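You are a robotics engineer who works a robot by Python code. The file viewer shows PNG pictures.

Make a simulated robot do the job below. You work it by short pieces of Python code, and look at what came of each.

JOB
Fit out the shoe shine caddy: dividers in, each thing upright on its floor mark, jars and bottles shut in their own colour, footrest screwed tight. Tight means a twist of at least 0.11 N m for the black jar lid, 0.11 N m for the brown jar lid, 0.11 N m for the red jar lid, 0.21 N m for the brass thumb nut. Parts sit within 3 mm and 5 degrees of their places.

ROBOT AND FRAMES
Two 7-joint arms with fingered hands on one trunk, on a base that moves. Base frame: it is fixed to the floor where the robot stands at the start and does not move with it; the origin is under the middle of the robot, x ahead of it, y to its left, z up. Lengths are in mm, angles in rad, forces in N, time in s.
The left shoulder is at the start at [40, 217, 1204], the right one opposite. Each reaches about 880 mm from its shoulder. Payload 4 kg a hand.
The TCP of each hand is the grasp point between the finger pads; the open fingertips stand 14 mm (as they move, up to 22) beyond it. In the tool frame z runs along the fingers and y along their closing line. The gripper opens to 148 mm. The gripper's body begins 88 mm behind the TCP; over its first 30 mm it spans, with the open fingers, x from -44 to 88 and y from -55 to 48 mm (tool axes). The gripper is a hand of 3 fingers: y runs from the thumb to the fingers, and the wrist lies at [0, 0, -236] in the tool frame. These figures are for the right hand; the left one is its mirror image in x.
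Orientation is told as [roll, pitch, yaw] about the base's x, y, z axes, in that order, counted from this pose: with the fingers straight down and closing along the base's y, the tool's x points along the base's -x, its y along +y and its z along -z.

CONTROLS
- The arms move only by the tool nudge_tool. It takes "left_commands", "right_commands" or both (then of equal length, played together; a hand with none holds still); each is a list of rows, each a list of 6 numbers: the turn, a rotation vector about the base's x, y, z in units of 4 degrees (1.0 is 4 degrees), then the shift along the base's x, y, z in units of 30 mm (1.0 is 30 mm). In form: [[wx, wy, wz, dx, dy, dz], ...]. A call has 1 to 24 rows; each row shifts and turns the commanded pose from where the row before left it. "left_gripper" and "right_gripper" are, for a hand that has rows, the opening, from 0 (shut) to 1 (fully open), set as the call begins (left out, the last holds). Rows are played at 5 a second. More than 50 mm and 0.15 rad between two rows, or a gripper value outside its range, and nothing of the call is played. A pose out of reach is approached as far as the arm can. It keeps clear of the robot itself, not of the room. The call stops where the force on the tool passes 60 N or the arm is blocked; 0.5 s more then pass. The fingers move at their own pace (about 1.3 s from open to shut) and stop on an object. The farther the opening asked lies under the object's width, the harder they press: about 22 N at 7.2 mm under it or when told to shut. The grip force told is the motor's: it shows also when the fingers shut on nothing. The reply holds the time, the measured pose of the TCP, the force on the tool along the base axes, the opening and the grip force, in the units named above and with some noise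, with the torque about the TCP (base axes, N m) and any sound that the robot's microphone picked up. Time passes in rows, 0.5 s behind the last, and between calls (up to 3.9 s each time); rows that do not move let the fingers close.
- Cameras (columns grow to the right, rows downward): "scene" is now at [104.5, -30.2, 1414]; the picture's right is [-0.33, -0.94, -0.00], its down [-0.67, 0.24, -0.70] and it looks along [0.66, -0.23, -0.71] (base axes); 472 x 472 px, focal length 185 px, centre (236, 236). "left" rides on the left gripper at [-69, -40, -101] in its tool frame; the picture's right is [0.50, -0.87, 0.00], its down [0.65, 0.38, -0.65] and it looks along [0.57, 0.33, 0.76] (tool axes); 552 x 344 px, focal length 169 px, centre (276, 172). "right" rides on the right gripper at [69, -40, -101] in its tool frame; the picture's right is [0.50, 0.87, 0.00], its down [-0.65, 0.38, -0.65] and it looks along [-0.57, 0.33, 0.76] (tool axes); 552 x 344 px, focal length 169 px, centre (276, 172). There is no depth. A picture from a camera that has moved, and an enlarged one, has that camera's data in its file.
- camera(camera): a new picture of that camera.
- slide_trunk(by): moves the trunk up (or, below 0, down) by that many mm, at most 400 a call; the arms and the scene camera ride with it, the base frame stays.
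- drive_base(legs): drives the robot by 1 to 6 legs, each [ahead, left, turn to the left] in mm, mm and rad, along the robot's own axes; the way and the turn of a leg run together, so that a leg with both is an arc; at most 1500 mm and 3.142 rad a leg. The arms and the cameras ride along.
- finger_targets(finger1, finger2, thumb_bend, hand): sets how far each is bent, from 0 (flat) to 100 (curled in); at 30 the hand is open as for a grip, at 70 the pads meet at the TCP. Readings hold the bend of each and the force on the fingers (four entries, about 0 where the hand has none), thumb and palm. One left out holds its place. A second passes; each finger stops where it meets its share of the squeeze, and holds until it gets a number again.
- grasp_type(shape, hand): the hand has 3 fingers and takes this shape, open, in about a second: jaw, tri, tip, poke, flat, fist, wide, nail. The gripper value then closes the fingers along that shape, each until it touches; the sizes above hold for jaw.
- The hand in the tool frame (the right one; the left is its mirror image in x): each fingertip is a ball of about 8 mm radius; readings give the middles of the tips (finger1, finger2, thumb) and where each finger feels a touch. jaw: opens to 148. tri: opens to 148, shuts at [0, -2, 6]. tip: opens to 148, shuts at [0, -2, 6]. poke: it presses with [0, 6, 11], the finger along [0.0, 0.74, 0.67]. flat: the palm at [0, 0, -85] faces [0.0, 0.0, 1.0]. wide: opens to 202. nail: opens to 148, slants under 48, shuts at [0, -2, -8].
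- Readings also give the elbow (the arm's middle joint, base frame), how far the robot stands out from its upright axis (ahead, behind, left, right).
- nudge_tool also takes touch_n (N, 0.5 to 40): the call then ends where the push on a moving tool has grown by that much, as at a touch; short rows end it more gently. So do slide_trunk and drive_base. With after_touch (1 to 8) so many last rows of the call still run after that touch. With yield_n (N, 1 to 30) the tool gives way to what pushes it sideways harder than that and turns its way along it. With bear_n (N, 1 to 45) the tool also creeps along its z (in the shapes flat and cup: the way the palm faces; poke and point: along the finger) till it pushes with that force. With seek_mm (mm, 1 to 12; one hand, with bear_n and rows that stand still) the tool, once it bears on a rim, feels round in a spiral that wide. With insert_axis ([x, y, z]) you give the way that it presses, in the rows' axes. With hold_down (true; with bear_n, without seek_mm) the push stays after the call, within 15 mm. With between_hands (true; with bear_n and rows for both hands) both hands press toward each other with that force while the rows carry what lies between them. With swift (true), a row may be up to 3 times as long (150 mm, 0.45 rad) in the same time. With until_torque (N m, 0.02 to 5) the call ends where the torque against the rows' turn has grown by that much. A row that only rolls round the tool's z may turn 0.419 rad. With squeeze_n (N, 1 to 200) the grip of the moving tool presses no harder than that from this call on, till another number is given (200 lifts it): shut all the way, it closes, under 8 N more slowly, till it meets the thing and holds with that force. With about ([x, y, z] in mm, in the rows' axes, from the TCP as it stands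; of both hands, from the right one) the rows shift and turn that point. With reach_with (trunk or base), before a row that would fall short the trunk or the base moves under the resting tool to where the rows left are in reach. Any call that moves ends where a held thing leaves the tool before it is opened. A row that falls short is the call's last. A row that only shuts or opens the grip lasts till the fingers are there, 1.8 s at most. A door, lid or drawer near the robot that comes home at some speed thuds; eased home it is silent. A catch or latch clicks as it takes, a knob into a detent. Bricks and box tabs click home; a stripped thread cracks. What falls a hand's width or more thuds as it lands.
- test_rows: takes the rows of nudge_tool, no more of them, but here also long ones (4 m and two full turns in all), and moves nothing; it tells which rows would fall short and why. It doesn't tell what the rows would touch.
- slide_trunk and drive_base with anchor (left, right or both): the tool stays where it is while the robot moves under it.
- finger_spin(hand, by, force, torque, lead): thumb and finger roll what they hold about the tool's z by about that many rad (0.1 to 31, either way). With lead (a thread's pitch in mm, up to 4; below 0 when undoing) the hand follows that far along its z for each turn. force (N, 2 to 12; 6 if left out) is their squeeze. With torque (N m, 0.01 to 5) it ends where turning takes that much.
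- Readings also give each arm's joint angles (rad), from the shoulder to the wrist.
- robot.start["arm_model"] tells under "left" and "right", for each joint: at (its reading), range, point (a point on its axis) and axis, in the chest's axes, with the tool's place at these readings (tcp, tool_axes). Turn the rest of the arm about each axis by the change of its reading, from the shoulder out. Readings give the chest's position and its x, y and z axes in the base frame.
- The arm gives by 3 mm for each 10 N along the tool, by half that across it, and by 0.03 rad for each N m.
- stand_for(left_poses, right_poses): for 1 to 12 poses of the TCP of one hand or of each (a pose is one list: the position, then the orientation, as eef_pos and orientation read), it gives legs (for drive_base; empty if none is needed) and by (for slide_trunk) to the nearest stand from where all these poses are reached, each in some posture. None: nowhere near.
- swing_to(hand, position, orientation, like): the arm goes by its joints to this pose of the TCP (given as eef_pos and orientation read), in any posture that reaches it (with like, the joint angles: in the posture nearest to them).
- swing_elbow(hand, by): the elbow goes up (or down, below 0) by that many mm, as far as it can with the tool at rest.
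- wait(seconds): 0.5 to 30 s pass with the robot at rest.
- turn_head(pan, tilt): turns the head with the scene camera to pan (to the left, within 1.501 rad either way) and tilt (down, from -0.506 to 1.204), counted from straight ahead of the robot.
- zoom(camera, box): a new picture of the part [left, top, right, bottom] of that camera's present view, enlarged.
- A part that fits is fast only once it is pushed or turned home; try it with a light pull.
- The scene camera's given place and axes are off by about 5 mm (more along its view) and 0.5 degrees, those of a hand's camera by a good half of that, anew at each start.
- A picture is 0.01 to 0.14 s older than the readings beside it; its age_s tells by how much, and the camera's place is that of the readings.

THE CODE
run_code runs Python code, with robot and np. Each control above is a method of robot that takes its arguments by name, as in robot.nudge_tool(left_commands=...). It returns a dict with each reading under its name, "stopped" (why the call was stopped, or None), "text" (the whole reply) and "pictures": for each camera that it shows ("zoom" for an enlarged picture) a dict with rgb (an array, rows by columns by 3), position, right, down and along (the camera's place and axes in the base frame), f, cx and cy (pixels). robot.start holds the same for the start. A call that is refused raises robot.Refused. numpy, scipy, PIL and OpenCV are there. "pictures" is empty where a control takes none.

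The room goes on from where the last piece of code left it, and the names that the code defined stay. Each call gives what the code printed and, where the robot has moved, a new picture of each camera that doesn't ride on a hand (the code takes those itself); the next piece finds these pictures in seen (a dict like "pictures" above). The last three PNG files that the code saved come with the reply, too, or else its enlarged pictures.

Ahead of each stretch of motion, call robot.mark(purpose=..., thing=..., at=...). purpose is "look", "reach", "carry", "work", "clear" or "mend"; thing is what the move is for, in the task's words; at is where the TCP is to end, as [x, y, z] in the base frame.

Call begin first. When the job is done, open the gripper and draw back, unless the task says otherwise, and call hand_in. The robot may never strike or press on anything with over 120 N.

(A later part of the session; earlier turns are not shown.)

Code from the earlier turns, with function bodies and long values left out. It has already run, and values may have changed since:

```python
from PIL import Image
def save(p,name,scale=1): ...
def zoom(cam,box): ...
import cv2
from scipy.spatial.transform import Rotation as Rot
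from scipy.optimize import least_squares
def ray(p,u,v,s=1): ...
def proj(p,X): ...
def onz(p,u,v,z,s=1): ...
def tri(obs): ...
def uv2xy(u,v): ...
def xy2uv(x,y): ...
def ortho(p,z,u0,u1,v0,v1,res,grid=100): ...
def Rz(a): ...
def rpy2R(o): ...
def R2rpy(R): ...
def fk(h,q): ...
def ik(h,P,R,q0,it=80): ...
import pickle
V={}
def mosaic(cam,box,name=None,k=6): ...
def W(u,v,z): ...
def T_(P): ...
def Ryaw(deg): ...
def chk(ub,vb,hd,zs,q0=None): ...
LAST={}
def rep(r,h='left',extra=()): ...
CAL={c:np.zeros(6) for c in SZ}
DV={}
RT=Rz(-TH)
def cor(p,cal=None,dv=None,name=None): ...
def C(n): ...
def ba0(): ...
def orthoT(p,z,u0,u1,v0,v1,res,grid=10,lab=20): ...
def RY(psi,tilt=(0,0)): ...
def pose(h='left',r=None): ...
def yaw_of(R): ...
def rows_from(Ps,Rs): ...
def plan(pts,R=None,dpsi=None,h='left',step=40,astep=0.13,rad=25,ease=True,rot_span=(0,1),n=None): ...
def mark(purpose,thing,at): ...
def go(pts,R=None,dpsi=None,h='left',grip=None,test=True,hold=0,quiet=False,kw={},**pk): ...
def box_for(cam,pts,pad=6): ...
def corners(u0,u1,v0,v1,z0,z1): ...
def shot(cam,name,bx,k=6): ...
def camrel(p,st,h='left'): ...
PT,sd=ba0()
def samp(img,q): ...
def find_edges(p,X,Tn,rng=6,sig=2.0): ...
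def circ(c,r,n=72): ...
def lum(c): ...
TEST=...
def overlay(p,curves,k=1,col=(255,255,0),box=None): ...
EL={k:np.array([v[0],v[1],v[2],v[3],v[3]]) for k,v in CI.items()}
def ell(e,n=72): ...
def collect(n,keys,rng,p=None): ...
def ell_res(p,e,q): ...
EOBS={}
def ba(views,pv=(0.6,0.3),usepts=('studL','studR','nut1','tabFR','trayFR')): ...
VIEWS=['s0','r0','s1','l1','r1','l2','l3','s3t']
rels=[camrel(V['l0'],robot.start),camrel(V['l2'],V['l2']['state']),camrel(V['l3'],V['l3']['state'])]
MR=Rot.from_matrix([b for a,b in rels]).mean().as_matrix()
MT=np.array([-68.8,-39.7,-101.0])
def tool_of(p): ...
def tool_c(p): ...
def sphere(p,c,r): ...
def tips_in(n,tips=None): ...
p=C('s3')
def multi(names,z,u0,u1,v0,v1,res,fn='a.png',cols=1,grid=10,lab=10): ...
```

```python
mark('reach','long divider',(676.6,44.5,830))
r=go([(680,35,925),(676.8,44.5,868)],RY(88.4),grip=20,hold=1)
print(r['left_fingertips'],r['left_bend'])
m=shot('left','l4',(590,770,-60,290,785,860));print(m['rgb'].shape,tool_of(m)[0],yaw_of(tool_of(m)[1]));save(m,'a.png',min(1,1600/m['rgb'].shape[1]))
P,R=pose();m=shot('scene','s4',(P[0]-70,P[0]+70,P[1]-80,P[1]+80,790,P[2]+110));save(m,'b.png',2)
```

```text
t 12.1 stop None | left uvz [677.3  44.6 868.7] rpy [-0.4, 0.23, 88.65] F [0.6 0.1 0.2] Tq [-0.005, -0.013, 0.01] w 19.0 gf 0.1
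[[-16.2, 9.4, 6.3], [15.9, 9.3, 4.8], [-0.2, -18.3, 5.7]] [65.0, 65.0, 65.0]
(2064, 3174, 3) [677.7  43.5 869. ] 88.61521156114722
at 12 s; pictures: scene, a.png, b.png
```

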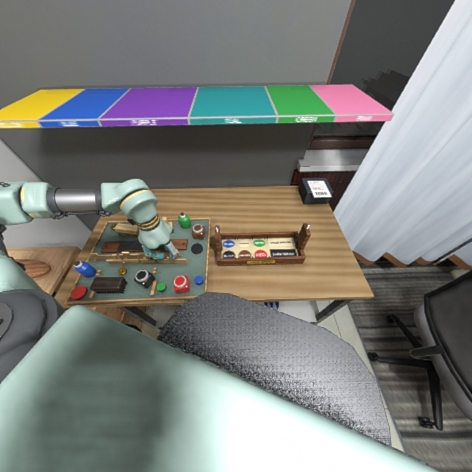

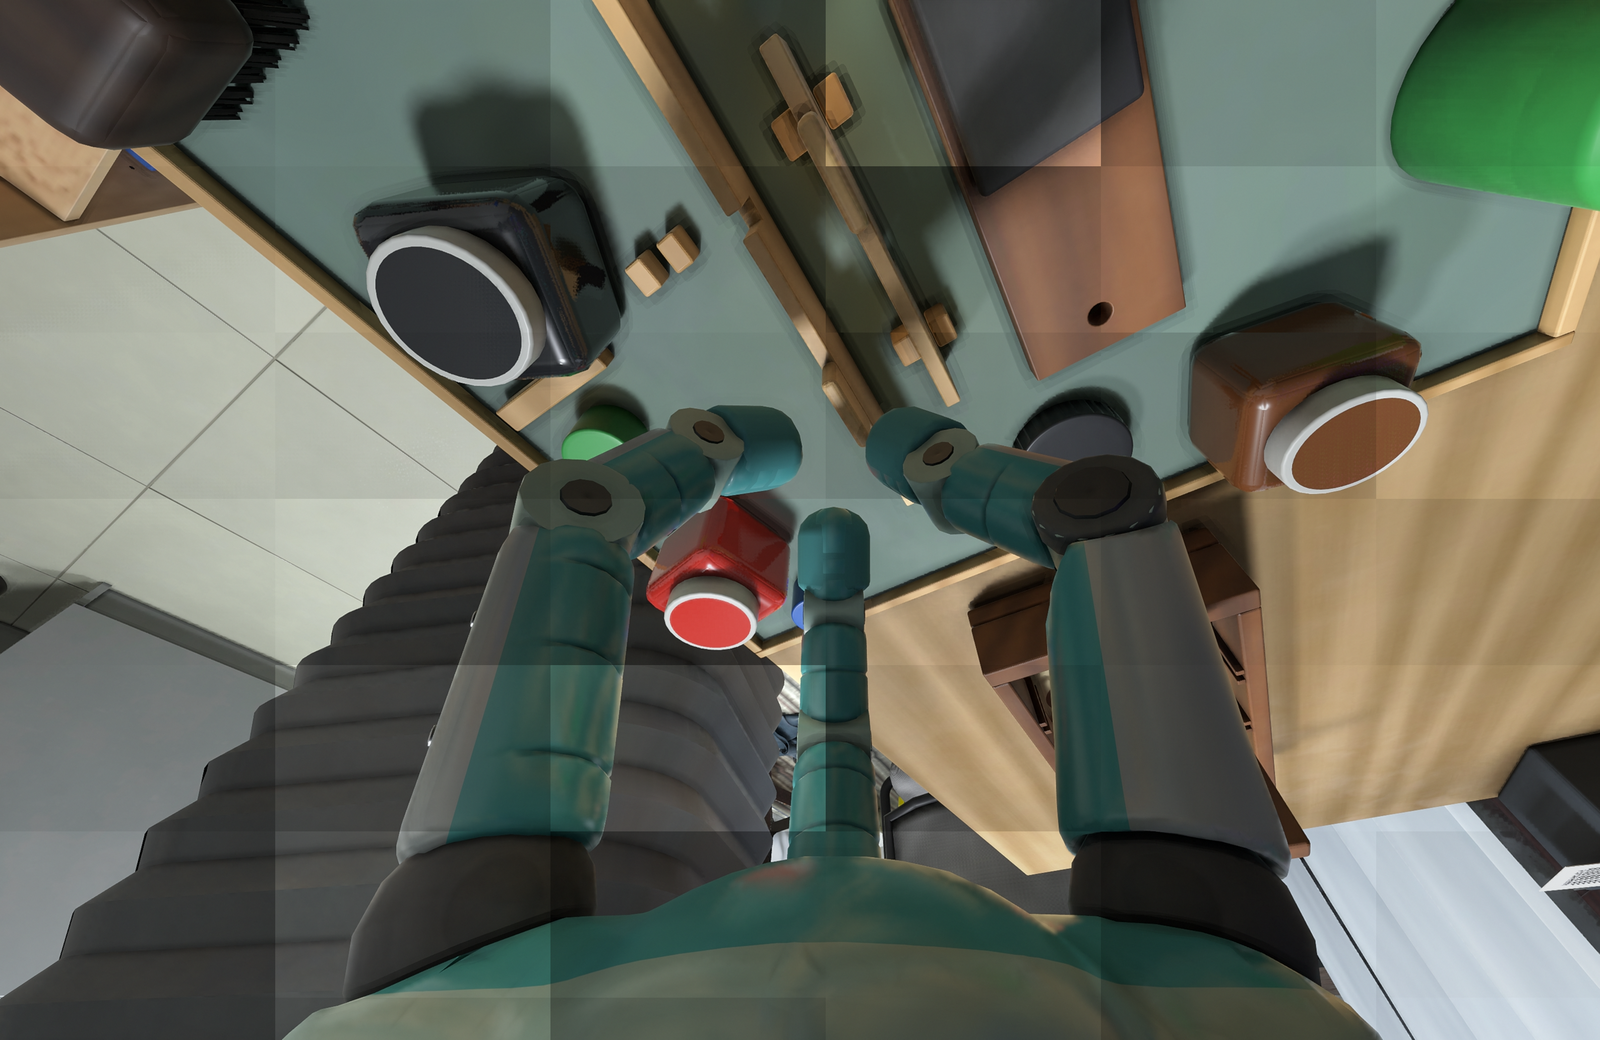

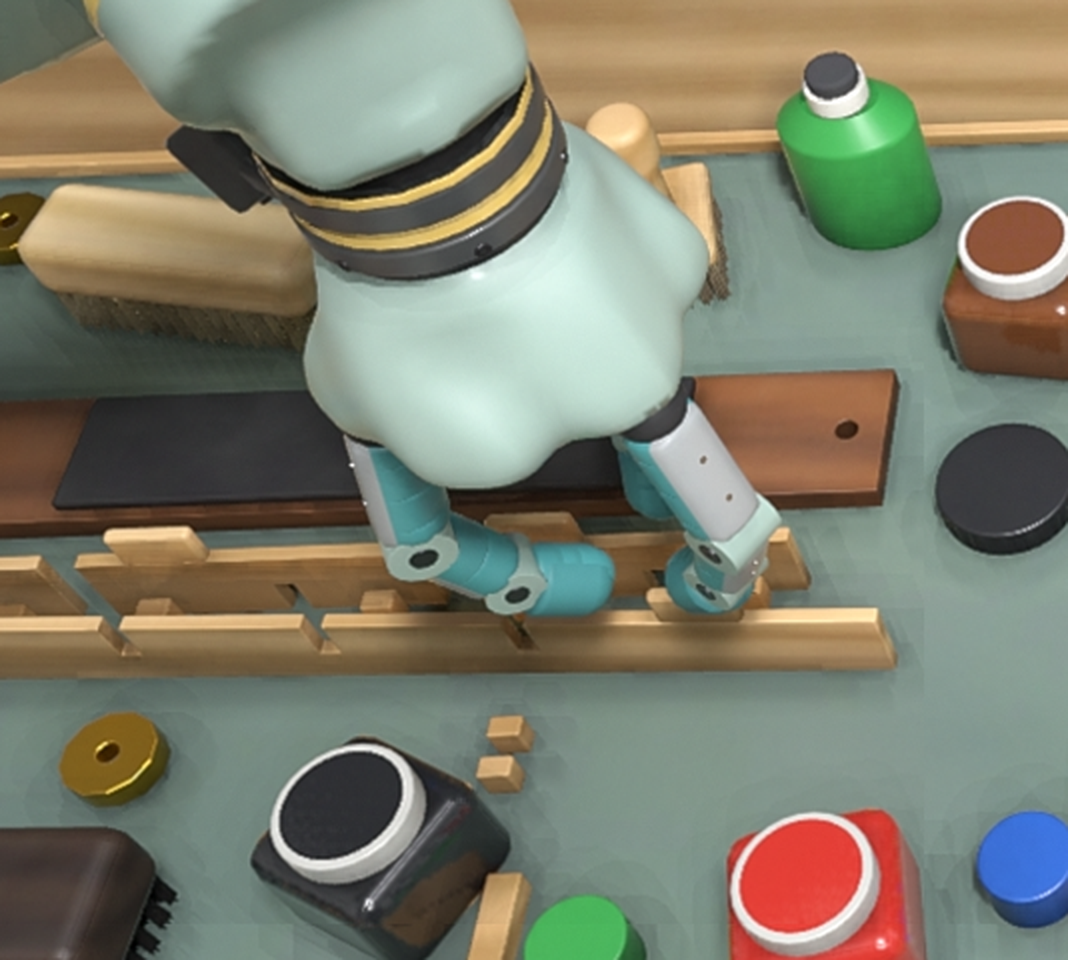

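```python
for n in('l4','s4'): EOBS[n]=collect(n,['red','brown','black','holeR'],3)
def collect(n,keys,rng,p=None):
    p=p or C(n);out={}
    for k in keys:
        X,N=ell(EL[k],24 if k.startswith('hole') else 60)
        sc=p['f']/np.linalg.norm(EL[k][:3]-p['position'])
        rr=min(rng,max(3,int(1.4*sc))) if k.startswith('hole') or k in('red','brown','black') else rng
        q,g,i,o=find_edges(p,X,N,rr);ok=(g>10)&TEST[k](i,o)
        if ok.sum()>=0.3*len(ok): out[k]=q[ok]
    return out
def localize(n,keys,pv=(1.0,0.6),rngs=(9,4,3),show=True):
    DV[n]=np.zeros(6)
    for rng in rngs:
        EOBS[n]=collect(n,keys,rng)
        if not EOBS[n]: print('no features');return
        f=lambda x:np.concatenate([ell_res(cor(V[n],None,x),EL[k],q) for k,q in EOBS[n].items()]+[x/np.repeat(pv,3)])
        s=least_squares(f,DV[n],loss='soft_l1');DV[n]=s.x
    if show: print(n,{k:len(q) for k,q in EOBS[n].items()},'rms',round(float(np.sqrt(np.mean(s.fun[:-6]**2))),2),DV[n])
localize('l4',['red','brown','black','holeR']);localize('s4',['red','brown','black','holeR'])
VIEWS+=['l4'];ba(VIEWS,pv=(0.8,0.5))
localize('s4',['red','brown','black','holeR'])
def onplane_tool(n,ln,u,v,s,az,off):
    P,R=tool_c(C(ln));o,d=ray(C(n),u,v,s);o=R.T@(o-P);d=R.T@d
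    e=np.array([np.cos(az),np.sin(az),0]);nn=np.array([-e[1],e[0],0]);off=off*np.sign(o@nn)
    X=o+d*(off-o@nn)/(d@nn);return round(X@e,1),round(X[2],1)
az=np.radians(150)
for off in(8,9,10,11):
    print(off,'b65 DIP',onplane_tool('l4','l4',708,431,1600/3174,az,off),onplane_tool('s4','l4',517,595,2,az,off),'PIP',onplane_tool('l4','l4',586,497,1600/3174,az,off),onplane_tool('s4','l4',424,558,2,az,off),
    'b54',onplane_tool('l3','l3',689,444,1700/3024,az,off),onplane_tool('l3','l3',539,537,1700/3024,az,off),'b30',onplane_tool('l2','l2',185,541,1600/1992,az,off),onplane_tool('l2','l2',120,762,1600/1992,az,off))
print(tool_c(C('l4'))[0],yaw_of(tool_c(C('l4'))[1]))
```

```text
no features
s4 {'brown': 49, 'black': 60, 'holeR': 24} rms 0.19 [ 0.  -0.2 -0.1 -0.   0.1  0.1]
s0 {'BLUE': (36, 0.19), 'GREEN': (55, 0.21), 'red': (49, 0.28), 'brown': (55, 0.33), 'black': (60, 0.3), 'holeR': (24, 0.29), 'holeL': (24, 0.16), 'RED': (29, 0.15), 'BROWN': (32, 0.42), 'BLACK': (24, 0.13)} [-0.  -0.1 -0.1  0.1  0.1 -0.2]
r0 {'BLUE': (60, 0.11), 'GREEN': (60, 0.12), 'red': (60, 0.16), 'brown': (41, 0.13), 'black': (55, 0.12), 'holeR': (24, 0.14), 'holeL': (24, 0.14), 'RED': (39, 0.12), 'BROWN': (37, 0.11), 'BLACK': (33, 0.13)} [-0.2  0.3 -0.1  0.1  0.1 -0. ]
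s1 {'BLUE': (58, 0.18), 'GREEN': (60, 0.18), 'red': (59, 0.14), 'brown': (60, 0.21), 'black': (59, 0.15), 'holeR': (24, 0.22), 'RED': (37, 0.15), 'BROWN': (37, 0.11), 'BLACK': (36, 0.13)} [ 0.   0.2  0.1  0.1 -0.1  0.2]
l1 {'BLUE': (60, 0.11), 'GREEN': (60, 0.12), 'red': (39, 0.12), 'brown': (20, 0.12), 'black': (28, 0.09), 'holeR': (24, 0.34), 'RED': (45, 0.14), 'BROWN': (43, 0.08), 'BLACK': (43, 0.07)} [ 0.3 -0.1 -0.1 -0.2  0.1  0.3]
r1 {'GREEN': (60, 0.1), 'red': (36, 0.17), 'black': (35, 0.17), 'holeL': (24, 0.18), 'RED': (29, 0.12)} [ 0.2 -0.3  0.1 -0.1 -0.   0.1]
l2 {'BLUE': (60, 0.16), 'GREEN': (60, 0.19), 'brown': (19, 0.09), 'holeR': (24, 0.27), 'RED': (43, 0.13), 'BROWN': (43, 0.12), 'BLACK': (42, 0.12)} [ 0.   0.2 -0.7  0.4 -0.7  0.2]
l3 {'BLUE': (27, 0.15), 'GREEN': (56, 0.13), 'red': (36, 0.18), 'brown': (36, 0.34), 'black': (60, 0.21), 'holeR': (24, 0.54), 'RED': (26, 0.11)} [-0.3 -0.2  0.9 -0.1  0.6 -1. ]
s3t {'red': (59, 0.11), 'brown': (60, 0.21), 'black': (60, 0.21), 'holeR': (24, 0.23), 'holeL': (24, 0.17)} [-0.  -0.1 -0.  -0.1  0.   0.1]
l4 {} [ 0.  0.  0. -0. -0.  0.]
scene [-9.6 -7.2  0.   2.2  1.6  8.8] [1.1 1.3 1.3 1.  1.9 2.1]
left [ 1.1 -0.2 -0.1  0.1  1.4  0.7] [1.  1.3 1.4 1.1 1.8 2.1]
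right [-0.4  1.8  2.2  0.2  2.7  1.6] [1.  1.2 1.3 0.9 1.8 2. ]
BLUE [ 755.  -164.6  796.4   18.1   24. ] [1.  1.1 2.5]
GREEN [ 754.2 -286.7  796.4   18.1   24. ] [1.  1.  2.5]
red [620.4   1.3 838.3  16.3  16.3] [0.9 1.1 2.5]
brown [808.8 -43.  838.5  16.3  16.4] [1.1 1.2 2.5]
black [611.2 124.1 838.3  16.3  16.4] [1.  1.2 2.5]
holeR [762.7  15.7 796.8   3.9   3.9] [1.1 1.2 2.5]
holeL [761.3 321.  796.9   3.7   3.7] [1.3 1.6 2.5]
RED [ 699.1 -286.3  796.4   24.    24. ] [0.9 1.  2.5]
BROWN [ 699.5 -225.3  796.4   24.    24. ] [0.9 1.  2.5]
BLACK [ 699.9 -164.2  796.4   24.    24. ] [0.9 1.  2.5]
studL [ 725.  -129.4  937.4]
studR [ 722.7 -434.6  937.4]
nut1 [650.6 219.8 799.5]
tabFR [ 531.6 -646.6  783.3]
trayFR [544.9 -86.1 791.1]
s4 {'brown': 49, 'black': 60, 'holeR': 24} rms 0.19 [ 0.  -0.2 -0.  -0.   0.   0.1]
8 b65 DIP (np.float64(34.0), np.float64(-11.3)) (np.float64(37.0), np.float64(-7.9)) PIP (np.float64(47.4), np.float64(-41.3)) (np.float64(50.7), np.float64(-38.4)) b54 (np.float64(51.4), np.float64(-13.9)) (np.float64(59.4), np.float64(-45.5)) b30 (np.float64(77.1), np.float64(-18.3)) (np.float64(66.0), np.float64(-49.2))
9 b65 DIP (np.float64(34.1), np.float64(-12.8)) (np.float64(36.8), np.float64(-9.2)) PIP (np.float64(47.2), np.float64(-42.3)) (np.float64(50.5), np.float64(-39.6)) b54 (np.float64(51.2), np.float64(-15.3)) (np.float64(59.1), np.float64(-46.5)) b30 (np.float64(76.5), np.float64(-19.7)) (np.float64(65.5), np.float64(-50.1))
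10 b65 DIP (np.float64(34.2), np.float64(-14.3)) (np.float64(36.7), np.float64(-10.5)) PIP (np.float64(47.1), np.float64(-43.3)) (np.float64(50.3), np.float64(-40.9)) b54 (np.float64(51.0), np.float64(-16.8)) (np.float64(58.7), np.float64(-47.4)) b30 (np.float64(75.8), np.float64(-21.1)) (np.float64(65.1), np.float64(-51.0))
11 b65 DIP (np.float64(34.3), np.float64(-15.8)) (np.float64(36.5), np.float64(-11.8)) PIP (np.float64(47.0), np.float64(-44.3)) (np.float64(50.0), np.float64(-42.1)) b54 (np.float64(50.7), np.float64(-18.3)) (np.float64(58.4), np.float64(-48.3)) b30 (np.float64(75.2), np.float64(-22.5)) (np.float64(64.6), np.float64(-51.9))
[677.7  43.5 869. ] 88.6152115611472
at 12 s; pictures: none, as the robot has not moved
```

```python
p=C('l4');Image.fromarray(overlay(p,[ell(EL[k])[0] for k in('red','black','brown','holeR')]+[sphere(p,t,8) for t in tips_in('l4')],0.7,box=(650,400,2900,1400))).save('a.png')
p=C('s4');Image.fromarray(overlay(p,[ell(EL[k])[0] for k in('red','black','brown','holeR')]+[sphere(p,t,8) for t in tips_in('l4')],4,box=(170,200,420,350))).save('b.png')
```

```text
at 12 s; pictures: a.png, b.png
```

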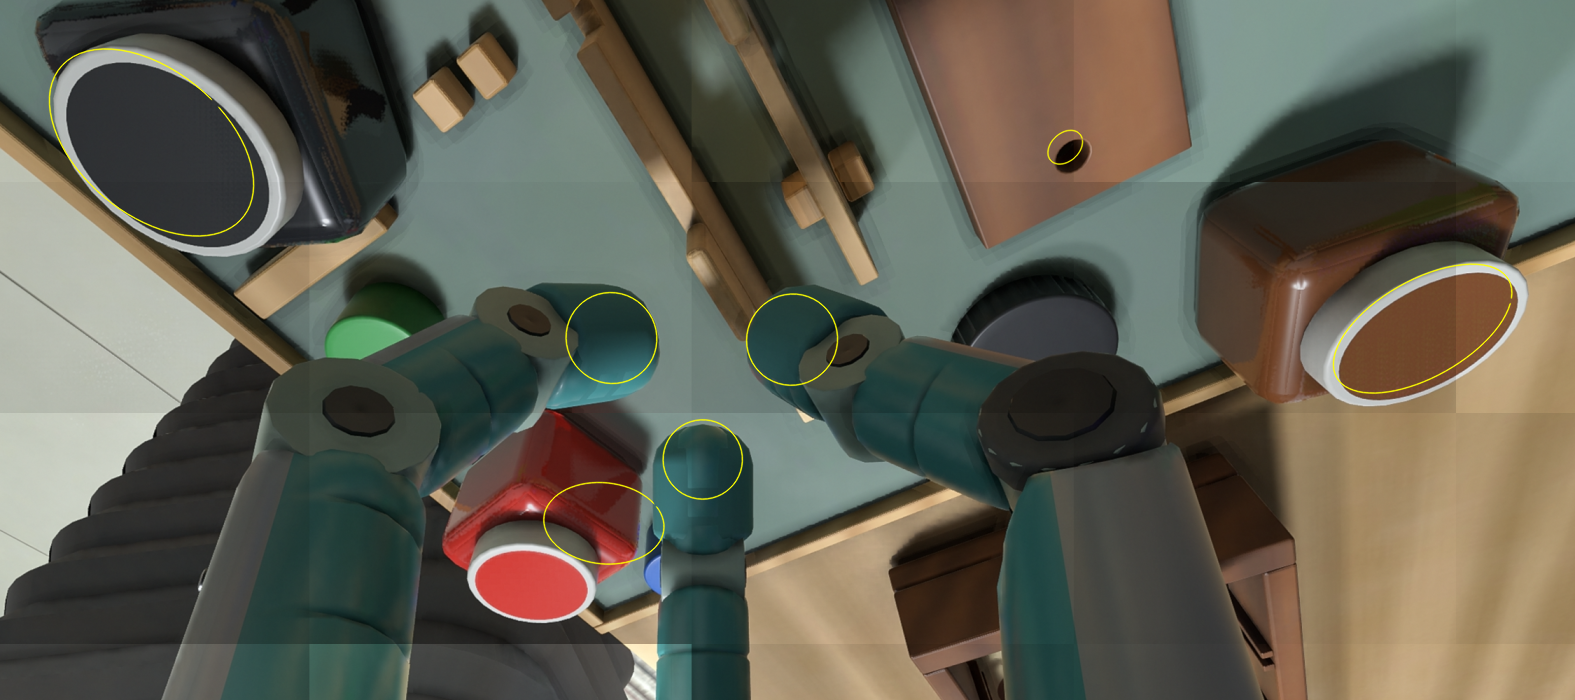

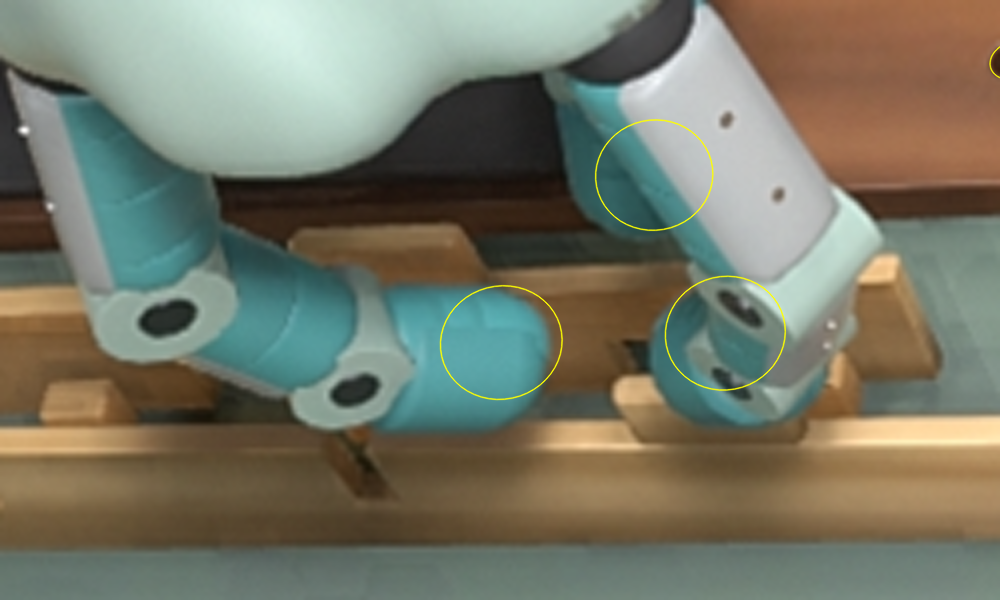

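```python
shot('scene','s4t',(540,900,-450,375,785,860));localize('s4t',EL)
a=orthoT(C('s3t'),838,540,900,-95,375,0.55,20,40);b=orthoT(C('s4t'),838,540,900,-95,375,0.55,20,40)
Image.fromarray(np.hstack([a,b])).save('a.png');print(LAST['text'][:900])
```

```text
s4t {'BLUE': 58, 'GREEN': 60, 'brown': 60, 'black': 60, 'holeR': 24, 'holeL': 24, 'RED': 37, 'BROWN': 37, 'BLACK': 36} rms 0.2 [-0.  -0.1 -0.3 -0.1 -0.   0.2]
time: 12.1
left_eef_pos: [640.5, -224.7, 868.7]
left_orientation: [-0.007, 0.004, 1.144]
left_ft_force: [0.6, -0.1, 0.2]
left_wrist_torque: [-0.01, -0.01, 0.01]
left_gripper_width: 19.0
left_finger_force: 0.1
left_shape: jaw
left_bend: [65.0, 65.0, 65.0]
left_finger forces: [0.1, 0.0, 0.0, 0.1, 0.0, 0.1]
left_fingertips: [[-16.2, 9.4, 6.3], [15.9, 9.3, 4.8], [-0.2, -18.3, 5.7]]
left_joint angles: [1.335, 1.346, -1.672, 2.236, -2.306, 1.597, 0.819]
left_elbow: [649.0, 49.2, 1175.1]
right_eef_pos: [103.9, -783.7, 1110.5]
right_orientation: [0.002, 0.0, -0.797]
right_ft_force: [0.2, -0.7, -0.5]
right_wrist_torque: [-0.02, 0.0, 0.0]
right_gripper_width: 147.8
right_finger_force: 0.1
right_shape: jaw
right_bend: [30.0, 30.0, 30.0]
right_finger forces: [0.0, 0.1, 0.1, 0.0, 0.1, 0.0]
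right_fingertips: [[71.4, 41.2, 6.5], [-71.5, 40.8, 4.9], [0.0, -82.9, 6.4]]
right_joint angles: [-0.166, 2.243,
at 12 s; pictures: a.png
```

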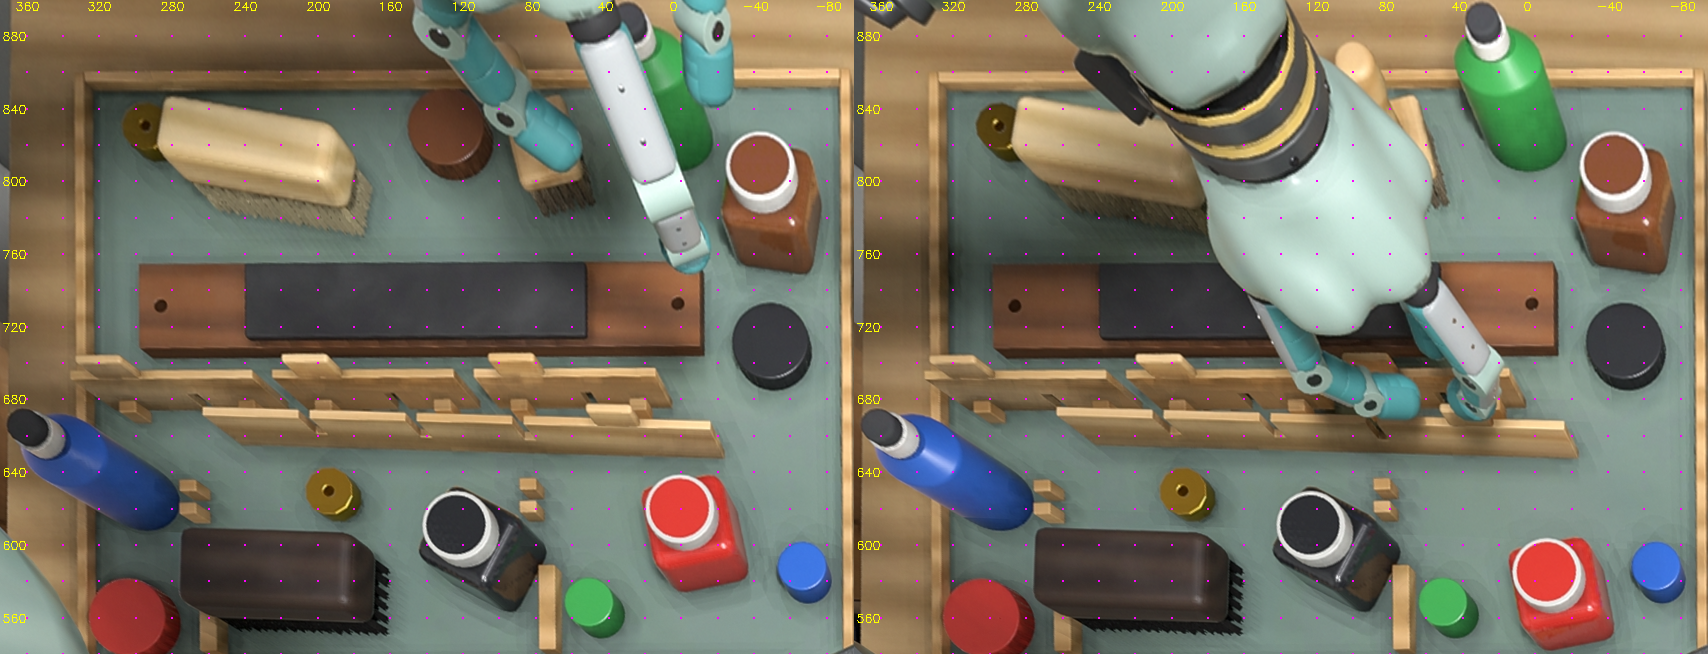

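```python
def localize(n,keys,pv=(1.5,1.0),rngs=(9,4,3),show=True,init=None):
    DV[n]=np.zeros(6)
    if init:
        f=lambda x:np.concatenate([(proj(cor(V[n],None,x),X)-q)/3 for X,q in init]+[x/np.repeat(pv,3)])
        DV[n]=least_squares(f,DV[n]).x
    for rng in rngs:
        EOBS[n]=collect(n,keys,rng)
        if not EOBS[n]: print('no features');return
        f=lambda x:np.concatenate([ell_res(cor(V[n],None,x),EL[k],q) for k,q in EOBS[n].items()]+[x/np.repeat(pv,3)])
        s=least_squares(f,DV[n],loss='soft_l1');DV[n]=s.x
    if show: print(n,{k:len(q) for k,q in EOBS[n].items()},'rms',round(float(np.sqrt(np.mean(s.fun[:-6]**2))),2),DV[n])
cv=lambda a,b:np.array([a/.7+650,b/.7+400])
localize('l4',['brown','black','holeR'],init=[(EL['black'][:3],cv(172,160)),(EL['holeR'][:3],cv(1073,153)),(EL['brown'][:3],cv(1422,334))])
ba(VIEWS,pv=(0.8,0.5))
localize('s4',['brown','black','holeR']);localize('s4t',EL)
print(tool_c(C('l4'))[0],yaw_of(tool_c(C('l4'))[1]))
for off in(8,9,10,11):
    print(off,'b65 DIP',onplane_tool('l4','l4',708,431,1600/3174,az,off),onplane_tool('s4','l4',517,595,2,az,off),'PIP',onplane_tool('l4','l4',586,497,1600/3174,az,off),onplane_tool('s4','l4',424,558,2,az,off))
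```

```text
l4 {'brown': 60, 'black': 60, 'holeR': 24} rms 0.56 [ 1.6  1.9  1.8 -2.7 -1.6 -0.8]
s0 {'BLUE': (36, 0.2), 'GREEN': (55, 0.21), 'red': (49, 0.28), 'brown': (55, 0.39), 'black': (60, 0.36), 'holeR': (24, 0.31), 'holeL': (24, 0.16), 'RED': (29, 0.16), 'BROWN': (32, 0.42), 'BLACK': (24, 0.12)} [-0.1 -0.2 -0.1  0.   0.1 -0.2]
r0 {'BLUE': (60, 0.11), 'GREEN': (60, 0.13), 'red': (60, 0.15), 'brown': (41, 0.14), 'black': (55, 0.15), 'holeR': (24, 0.15), 'holeL': (24, 0.15), 'RED': (39, 0.12), 'BROWN': (37, 0.11), 'BLACK': (33, 0.13)} [-0.1  0.3 -0.1 -0.   0.1 -0.1]
s1 {'BLUE': (58, 0.18), 'GREEN': (60, 0.17), 'red': (59, 0.14), 'brown': (60, 0.28), 'black': (59, 0.22), 'holeR': (24, 0.24), 'RED': (37, 0.15), 'BROWN': (37, 0.1), 'BLACK': (36, 0.12)} [ 0.   0.2  0.2  0.1 -0.1  0.2]
l1 {'BLUE': (60, 0.12), 'GREEN': (60, 0.13), 'red': (39, 0.12), 'brown': (20, 0.13), 'black': (28, 0.13), 'holeR': (24, 0.37), 'RED': (45, 0.14), 'BROWN': (43, 0.08), 'BLACK': (43, 0.07)} [ 0.3 -0.2 -0.3 -0.5  0.3  0.3]
r1 {'GREEN': (60, 0.1), 'red': (36, 0.17), 'black': (35, 0.12), 'holeL': (24, 0.18), 'RED': (29, 0.11)} [ 0.1 -0.3  0.1 -0.   0.   0.1]
l2 {'BLUE': (60, 0.17), 'GREEN': (60, 0.2), 'brown': (19, 0.09), 'holeR': (24, 0.32), 'RED': (43, 0.13), 'BROWN': (43, 0.12), 'BLACK': (42, 0.11)} [-0.   0.1 -0.9  0.7 -0.4  0.1]
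l3 {'BLUE': (27, 0.16), 'GREEN': (56, 0.15), 'red': (36, 0.18), 'brown': (36, 0.17), 'black': (60, 0.11), 'holeR': (24, 0.5), 'RED': (26, 0.1)} [-0.3 -0.4  0.6  0.9  1.2 -0.7]
s3t {'red': (59, 0.11), 'brown': (60, 0.29), 'black': (60, 0.28), 'holeR': (24, 0.25), 'holeL': (24, 0.17)} [-0.  -0.  -0.  -0.1  0.   0.1]
l4 {'brown': (60, 0.17), 'black': (60, 0.22), 'holeR': (24, 0.37)} [ 0.   0.6  0.5 -1.1 -0.5  0. ]
scene [-9.5 -6.7  1.   2.7  0.5  9. ] [1.  1.2 1.3 0.9 1.8 2. ]
left [ 0.6 -0.6  0.9  0.4  0.2 -0.5] [0.9 1.2 1.3 0.9 1.6 2. ]
right [-0.5  1.   3.2 -0.8  3.   1.3] [1.  1.1 1.3 0.8 1.7 1.8]
BLUE [ 756.2 -165.6  796.6   18.1   24.1] [1.1 0.7 2.3]
GREEN [ 755.2 -287.7  796.6   18.1   24.1] [1.1 0.7 2.3]
red [621.7   0.6 838.5  16.3  16.3] [1.  0.7 2.3]
brown [810.3 -43.9 838.6  16.4  16.4] [1.2 0.8 2.3]
black [612.7 123.4 838.5  16.4  16.4] [1.1 0.9 2.3]
holeR [764.1  14.8 797.    3.9   3.9] [1.2 0.8 2.3]
holeL [763.1 320.4 797.    3.8   3.7] [1.4 1.2 2.3]
RED [ 700.1 -287.3  796.6   24.    24. ] [1.  0.6 2.3]
BROWN [ 700.6 -226.2  796.5   24.1   24. ] [1.  0.6 2.3]
BLACK [ 701.1 -165.1  796.6   24.    24. ] [1.1 0.7 2.3]
studL [ 726.2 -130.4  937.6]
studR [ 723.7 -435.8  937.6]
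nut1 [652.1 219.2 799.7]
tabFR [ 532.1 -647.6  783.4]
trayFR [546.  -86.8 791.3]
s4 {'brown': 48, 'black': 60, 'holeR': 24} rms 0.26 [ 0.1 -0.3 -0.   0.1  0.1  0.3]
s4t {'BLUE': 58, 'GREEN': 60, 'brown': 60, 'black': 60, 'holeR': 24, 'holeL': 24, 'RED': 37, 'BROWN': 37, 'BLACK': 36} rms 0.22 [-0.1 -0.1 -0.3 -0.  -0.1  0.2]
[677.1  44.4 868.7] 88.6181186643682
8 b65 DIP (np.float64(34.5), np.float64(-8.9)) (np.float64(34.5), np.float64(-9.9)) PIP (np.float64(48.3), np.float64(-39.8)) (np.float64(48.0), np.float64(-40.4))
9 b65 DIP (np.float64(34.6), np.float64(-10.5)) (np.float64(34.3), np.float64(-11.2)) PIP (np.float64(48.1), np.float64(-40.8)) (np.float64(47.8), np.float64(-41.6))
10 b65 DIP (np.float64(34.7), np.float64(-12.0)) (np.float64(34.1), np.float64(-12.5)) PIP (np.float64(48.0), np.float64(-41.8)) (np.float64(47.6), np.float64(-42.8))
11 b65 DIP (np.float64(34.8), np.float64(-13.5)) (np.float64(33.9), np.float64(-13.8)) PIP (np.float64(47.8), np.float64(-42.8)) (np.float64(47.4), np.float64(-44.0))
at 12 s; pictures: none, as the robot has not moved
```

```python
pickle.dump((CAL,DV,EL,PT),open('cal.pkl','wb'))
multi(['l4','l3','s3t','r0'],831,668,718,20,125,0.13,'a.png',2,grid=5,lab=5)
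multi(['l3','s4t'],817,672,716,-15,365,0.23,'b.png',1,grid=10,lab=10)
```

```text
at 12 s; pictures: a.png, b.png
```

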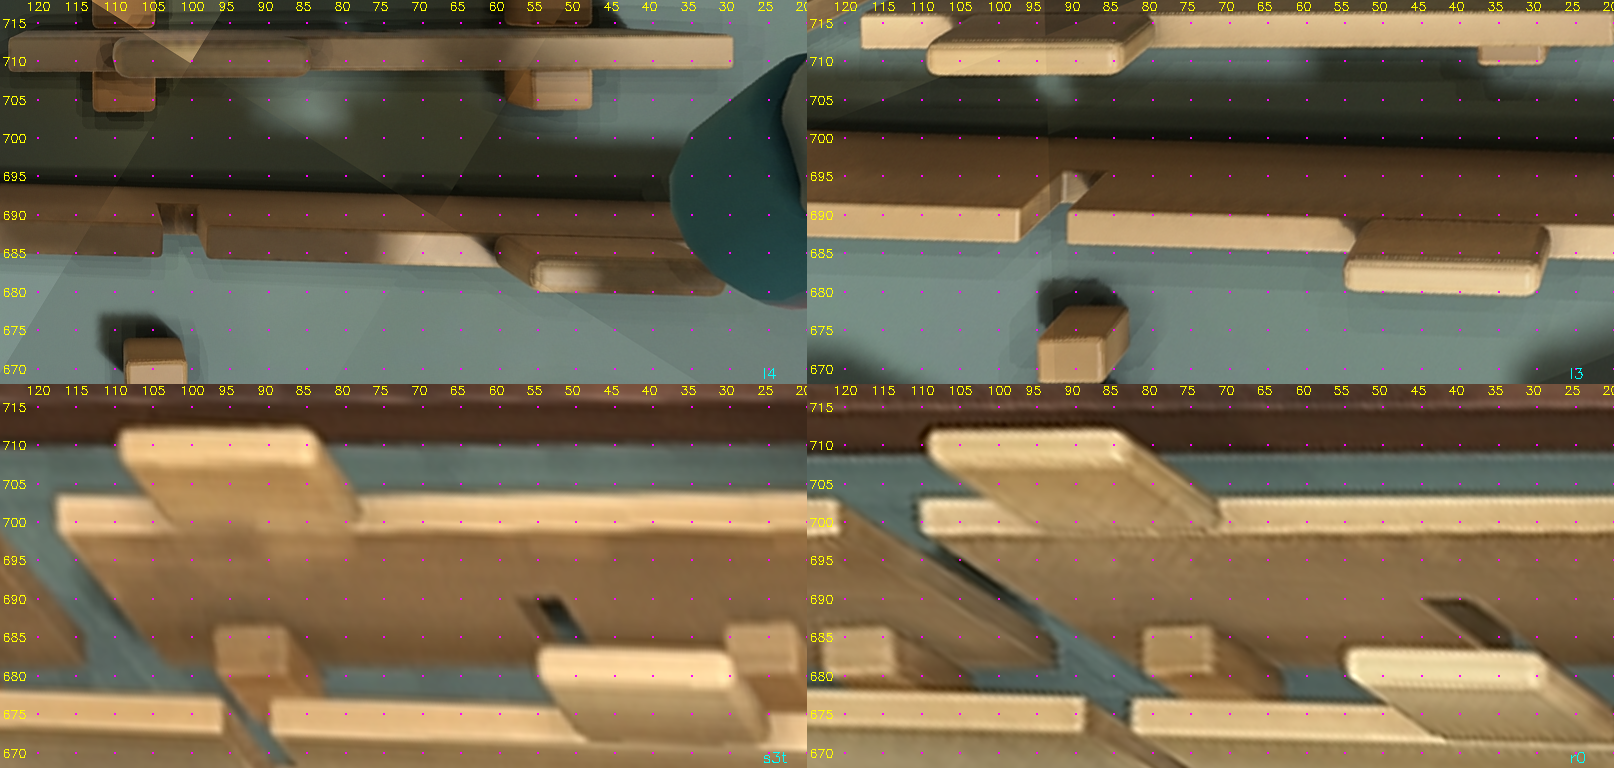

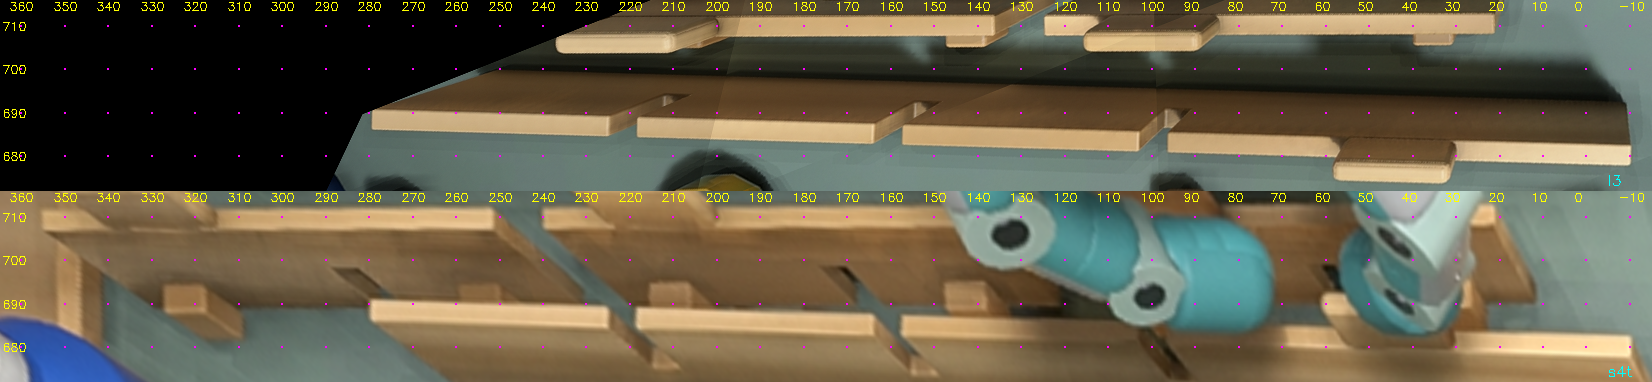

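```python
r=go([(678.0,42.4,829.5)],RY(88.4),step=14,hold=1,kw=dict(touch_n=3))
def peek(name,bx,k=6,cam='left'):
    m=shot(cam,name,bx,k);return m
m=mosaic('left',[225,100,330,215],'l5');m['state']=dict(LAST);print(tool_of(m)[0],yaw_of(tool_of(m)[1]),r['left_fingertips']);save(m,'a.png',1.3)
```

```text
t 14.2 stop None | left uvz [678.2  41.  831.8] rpy [0.23, 0.17, 88.65] F [ 0.3  0.7 -0.2] Tq [-0.016, 0.037, 0.01] w 19.0 gf 0.0
[679.5  41.2 831.1] 88.64475753617899 [[-16.2, 9.4, 6.3], [15.9, 9.3, 4.8], [-0.2, -18.3, 5.7]]
at 14 s; pictures: scene, a.png
```

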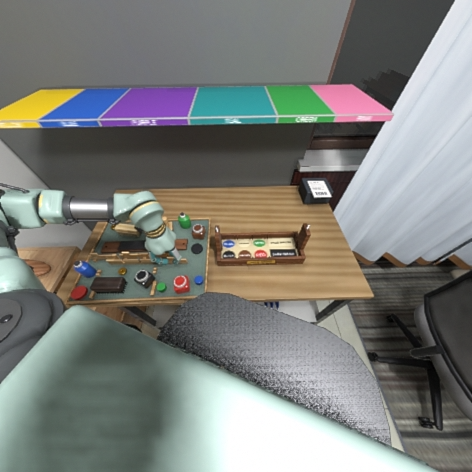

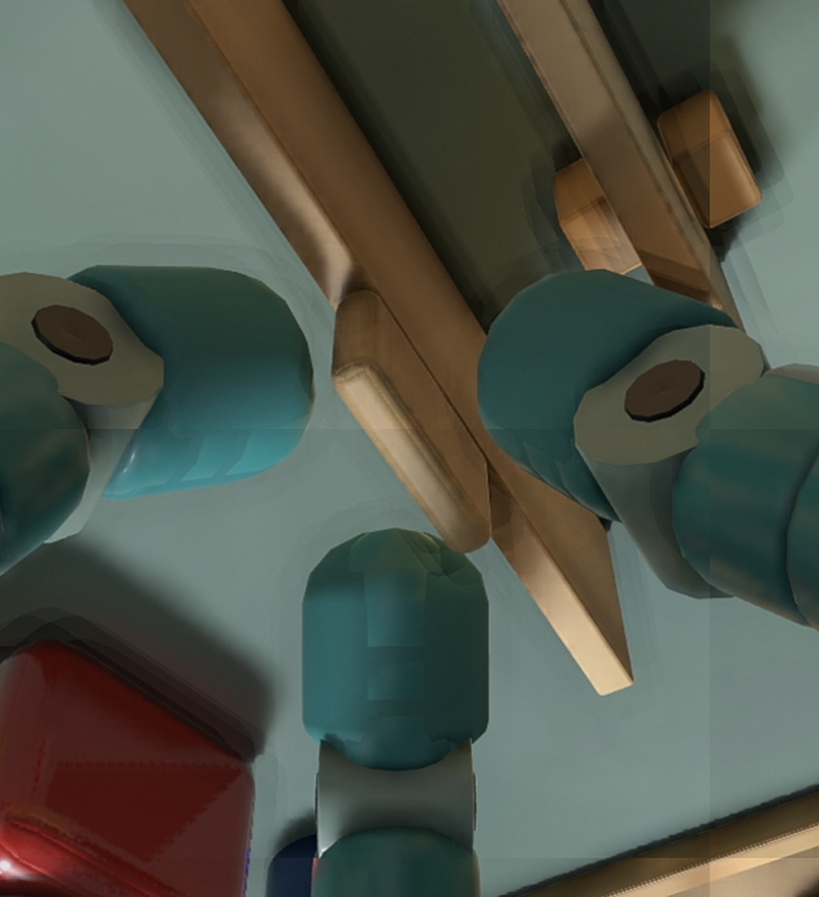

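```python
def BX(x0,x1,y0,y1,z0,z1): return np.array([[x0,y0,z0],[x1,y1,z1]],float)
# models in own frames (x~u, y~v)
LONG=[BX(-2.25,2.25,-144.7,144.7,0,15)]+[BX(-2.25,2.25,a,b,15,30) for a,b in[(-144.7,-38.6),(-32.1,22.4),(28.9,83.4),(89.9,144.7)]]+[BX(-2.25,2.25,-105,-79,30,44)]
LONG_SEG=[((x,a,30),(x,b,30)) for x in(-2.25,2.25) for a,b in[(-144.7,-105),(-79,-38.6),(-32.1,22.4),(28.9,83.4),(89.9,144.7)]]+[((x,-144.7,0),(x,144.7,0)) for x in(-2.25,2.25)]+[((x,y,0),(x,y,30)) for x in(-2.25,2.25) for y in(-144.7,144.7)]+[((-2.25,y,30),(2.25,y,30)) for y in(-144.7,144.7,-38.6,-32.1,22.4,28.9,83.4,89.9)]+[((x,y,15),(x,y,30)) for x in(-2.25,2.25) for y in(-38.6,-32.1,22.4,28.9,83.4,89.9)]
CROSS=[BX(-2.25,2.25,-51.7,51.7,15,30),BX(-2.25,2.25,-51.7,-9.75,0,15),BX(-2.25,2.25,-3.25,51.7,0,15),BX(-2.25,2.25,11.5,37.5,30,44)]
CROSS_SEG=[((x,a,30),(x,b,30)) for x in(-2.25,2.25) for a,b in[(-51.7,11.5),(37.5,51.7)]]+[((x,a,0),(x,b,0)) for x in(-2.25,2.25) for a,b in[(-51.7,-9.75),(-3.25,51.7)]]+[((x,y,0),(x,y,30)) for x in(-2.25,2.25) for y in(-51.7,51.7)]+[((-2.25,y,30),(2.25,y,30)) for y in(-51.7,51.7)]+[((x,y,0),(x,y,15)) for x in(-2.25,2.25) for y in(-9.75,-3.25)]
def finger_pts(tip):
    r=np.hypot(tip[0],tip[1]);e=np.array([tip[0]/r,tip[1]/r,0]);f=lambda a:np.interp(r,[8,18.6,37,60,82],a);z=np.array([0,0,1.])
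    return [np.array(tip,float),e*f([25,34.6,51.5,67,77])+z*f([-10,-11,-14,-17,-19]),e*f([41,48,59.5,65,66])+z*f([-39,-41,-46,-49,-50]),e*33+z*-90]
def hand_caps(P,R,tips,rad=(10,11,12)):
    out=[]
    for t in tips:
        q=[P+R@x for x in finger_pts(t)];out+=[(q[i],q[i+1],rad[i]) for i in range(3)]
    return out+[(P+R@[0,0,-128],P+R@[0,0,-240],46)]
def seg_dist(o,X,a,b):
    t=np.linspace(0,1,12)[:,None];S=a+(b-a)*t;D=X-o;L=np.sum(D*D,1)
    k=np.clip(((S-o)@D.T)/L,0,1);return np.linalg.norm(o+k[...,None]*D[None]-S[:,None],axis=2).min(0)
def visible(p,X,objs,caps=()):
    o=p['position'];vis=np.ones(len(X),bool)
    for boxes,(t,R) in objs:
        ol=R.T@(o-t);D=(X-t)@R-ol;D=np.where(np.abs(D)<1e-9,1e-9,D)
        for b in boxes:
            t0=(b[0]+.15-ol)/D;t1=(b[1]-.15-ol)/D;tn=np.minimum(t0,t1).max(1);tf=np.maximum(t0,t1).min(1)
            vis&=~((tn<tf)&(tn<1)&(tf>0))
    for a,b,r in caps: vis&=seg_dist(o,X,a,b)>r
    return vis
def seg_obs(p,segs,T,objs,caps=(),rng=6,sp=2.5,thr=3):
    t,R=T;A=[];B=[];Q=[]
    for a,b in segs:
        a=np.array(a,float);b=np.array(b,float);L=np.linalg.norm(b-a);n=max(2,int(L/sp))
        s=np.linspace(min(1.2/L,.35),1-min(1.2/L,.35),n)[:,None];X=(a+(b-a)*s)@R.T+t
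        vis=visible(p,X,objs,caps)&(((X-p['position'])@p['along'])>20)
        if not vis.any(): continue
        N=np.cross(R@(b-a),X-p['position']);N/=np.linalg.norm(N,axis=1)[:,None]
        q,g,_,_=find_edges(p,X,N,rng);ok=vis&(g>thr)
        A+=[a]*ok.sum();B+=[b]*ok.sum();Q+=list(q[ok])
    return np.array(A).reshape(-1,3),np.array(B).reshape(-1,3),np.array(Q).reshape(-1,2)
def seg_res(p,ob,T):
    A,B,Q=ob;t,R=T;n=np.cross(A@R.T+t-p['position'],(B-A)@R.T);n=n@np.array([p['right'],p['down'],p['along']]).T
    return (n[:,0]*(Q[:,0]-p['cx'])+n[:,1]*(Q[:,1]-p['cy'])+n[:,2]*p['f'])/np.hypot(n[:,0],n[:,1])
def segs_w(segs,T): return [np.array(s,float)@T[1].T+T[0] for s in segs]
def draw(p,items_,objs=(),caps=(),k=1,box=None,extra=()):
    cs=list(extra)
    for segs,T in items_:
        for S in segs_w(segs,T):
            X=S[0]+(S[1]-S[0])*np.linspace(0,1,max(3,int(np.linalg.norm(S[1]-S[0])/1.5)))[:,None];v=visible(p,X,objs,caps)
            cs+=[X[i:i+2] for i in range(0,len(X)-1,2) if v[i] and v[i+1]]
    return overlay(p,cs,k,(0,255,255),box)
def mv(T,x): return T[0]+x[3:],Rot.from_rotvec(x[:3]/1000).as_matrix()@T[1]
TL=(np.array([684.4,134.45,787.1]),Rz(np.radians(-1.62)))
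TC=[(np.array([710.4,72.6,787.1]),np.eye(3)),(np.array([710.0,187.8,787.1]),np.eye(3)),(np.array([709.6,302.9,787.1]),np.eye(3))]
def caps_of(n,ln=None):
    ln=ln or n;P,R=tool_c(C(ln));return hand_caps(P,R,V[ln]['state']['left_fingertips'])
def fit_obj(views,boxes,segs,T,others=(),caps={},pri=(30,30,30,5,5,5),rngs=(6,3),show=True,thr=3):
    x=np.zeros(6)
    for rng in rngs:
        Tc=mv(T,x);ob={n:seg_obs(C(n),segs,Tc,[(boxes,Tc)]+list(others),caps.get(n,()),rng,thr=thr) for n in views};ps={n:C(n) for n in views}
        f=lambda x:np.concatenate([seg_res(ps[n],ob[n],mv(T,x)) for n in views]+[x/np.array(pri)])
        s=least_squares(f,x,loss='cauchy');x=s.x
    Tn=mv(T,x)
    if show: print('fit',Tn[0],np.round(Rot.from_matrix(Tn[1]).as_euler('xyz',degrees=True),2).tolist(),{n:(len(ob[n][2]),round(float(np.median(np.abs(seg_res(ps[n],ob[n],Tn)))),2)) for n in views if len(ob[n][2])})
    return Tn
def loc_edges(n,items_,objs,pv=(1.5,1.0),rngs=(12,6,3),keys=(),hand=True,show=True):
    DV[n]=DV.get(n,np.zeros(6))
    for rng in rngs:
        p=C(n);caps=caps_of(n) if hand is True else (hand or ());obs=[(seg_obs(p,s,T,objs,caps,rng),T) for s,T in items_];eo=collect(n,keys,rng)
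        def f(x):
            p=cor(V[n],None,x);return np.concatenate([seg_res(p,o,T) for o,T in obs]+[ell_res(p,EL[k],q)*2 for k,q in eo.items()]+[x/np.repeat(pv,3)])
        s=least_squares(f,DV[n],loss='cauchy',f_scale=max(1,rng/4));DV[n]=s.x
    if show: print(n,'n',len(s.fun),{k:len(q) for k,q in eo.items()},'med',round(float(np.median(np.abs(s.fun))),2),DV[n])
oth=[(CROSS,T) for T in TC]
TL=fit_obj(['l3','s3t','r0','s0','l1'],LONG,LONG_SEG,TL,oth,pri=(.1,.1,30,5,5,5))
for i in range(3): TC[i]=fit_obj(['l3','s3t','r0','s4t'] if i else ['l3','s3t','r0','l1'],CROSS,CROSS_SEG,TC[i],[(LONG,TL)],pri=(.1,20,30,5,5,.3))
objs=[(LONG,TL)]+[(CROSS,T) for T in TC];its=[(LONG_SEG,TL)]+[(CROSS_SEG,T) for T in TC]
loc_edges('l5',its,objs);P,R=tool_c(C('l5'));print(P,yaw_of(R))
Image.fromarray(draw(C('l5'),its,objs,caps_of('l5'),1.3)).save('a.png')
Image.fromarray(draw(C('l3'),its,objs,(),1,box=(0,0,1650,700))).save('b.png')
```

```text
fit [684.4 134.9 787.1] [0.0, -0.0, -1.65] {'l3': (383, 0.23), 's3t': (385, 0.28), 'r0': (389, 0.25), 's0': (387, 0.34), 'l1': (363, 0.36)}
fit [710.4  73.1 787. ] [-0.0, -0.13, 0.23] {'l3': (133, 0.34), 's3t': (122, 0.32), 'r0': (135, 0.27), 'l1': (139, 0.58)}
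fit [709.9 188.1 786.9] [-0.0, -0.08, 0.23] {'l3': (114, 0.36), 's3t': (134, 0.36), 'r0': (119, 0.35), 's4t': (129, 0.47)}
fit [709.6 303.4 787.1] [-0.0, -0.45, 0.28] {'s3t': (124, 0.31), 'r0': (116, 0.26), 's4t': (125, 0.23)}
l5 n 128 {} med 0.42 [-0.1 -8.1 -3.   0.3  0.9  0.5]
[678.3  40.8 831.3] 88.47010587400466
at 14 s; pictures: a.png, b.png
```

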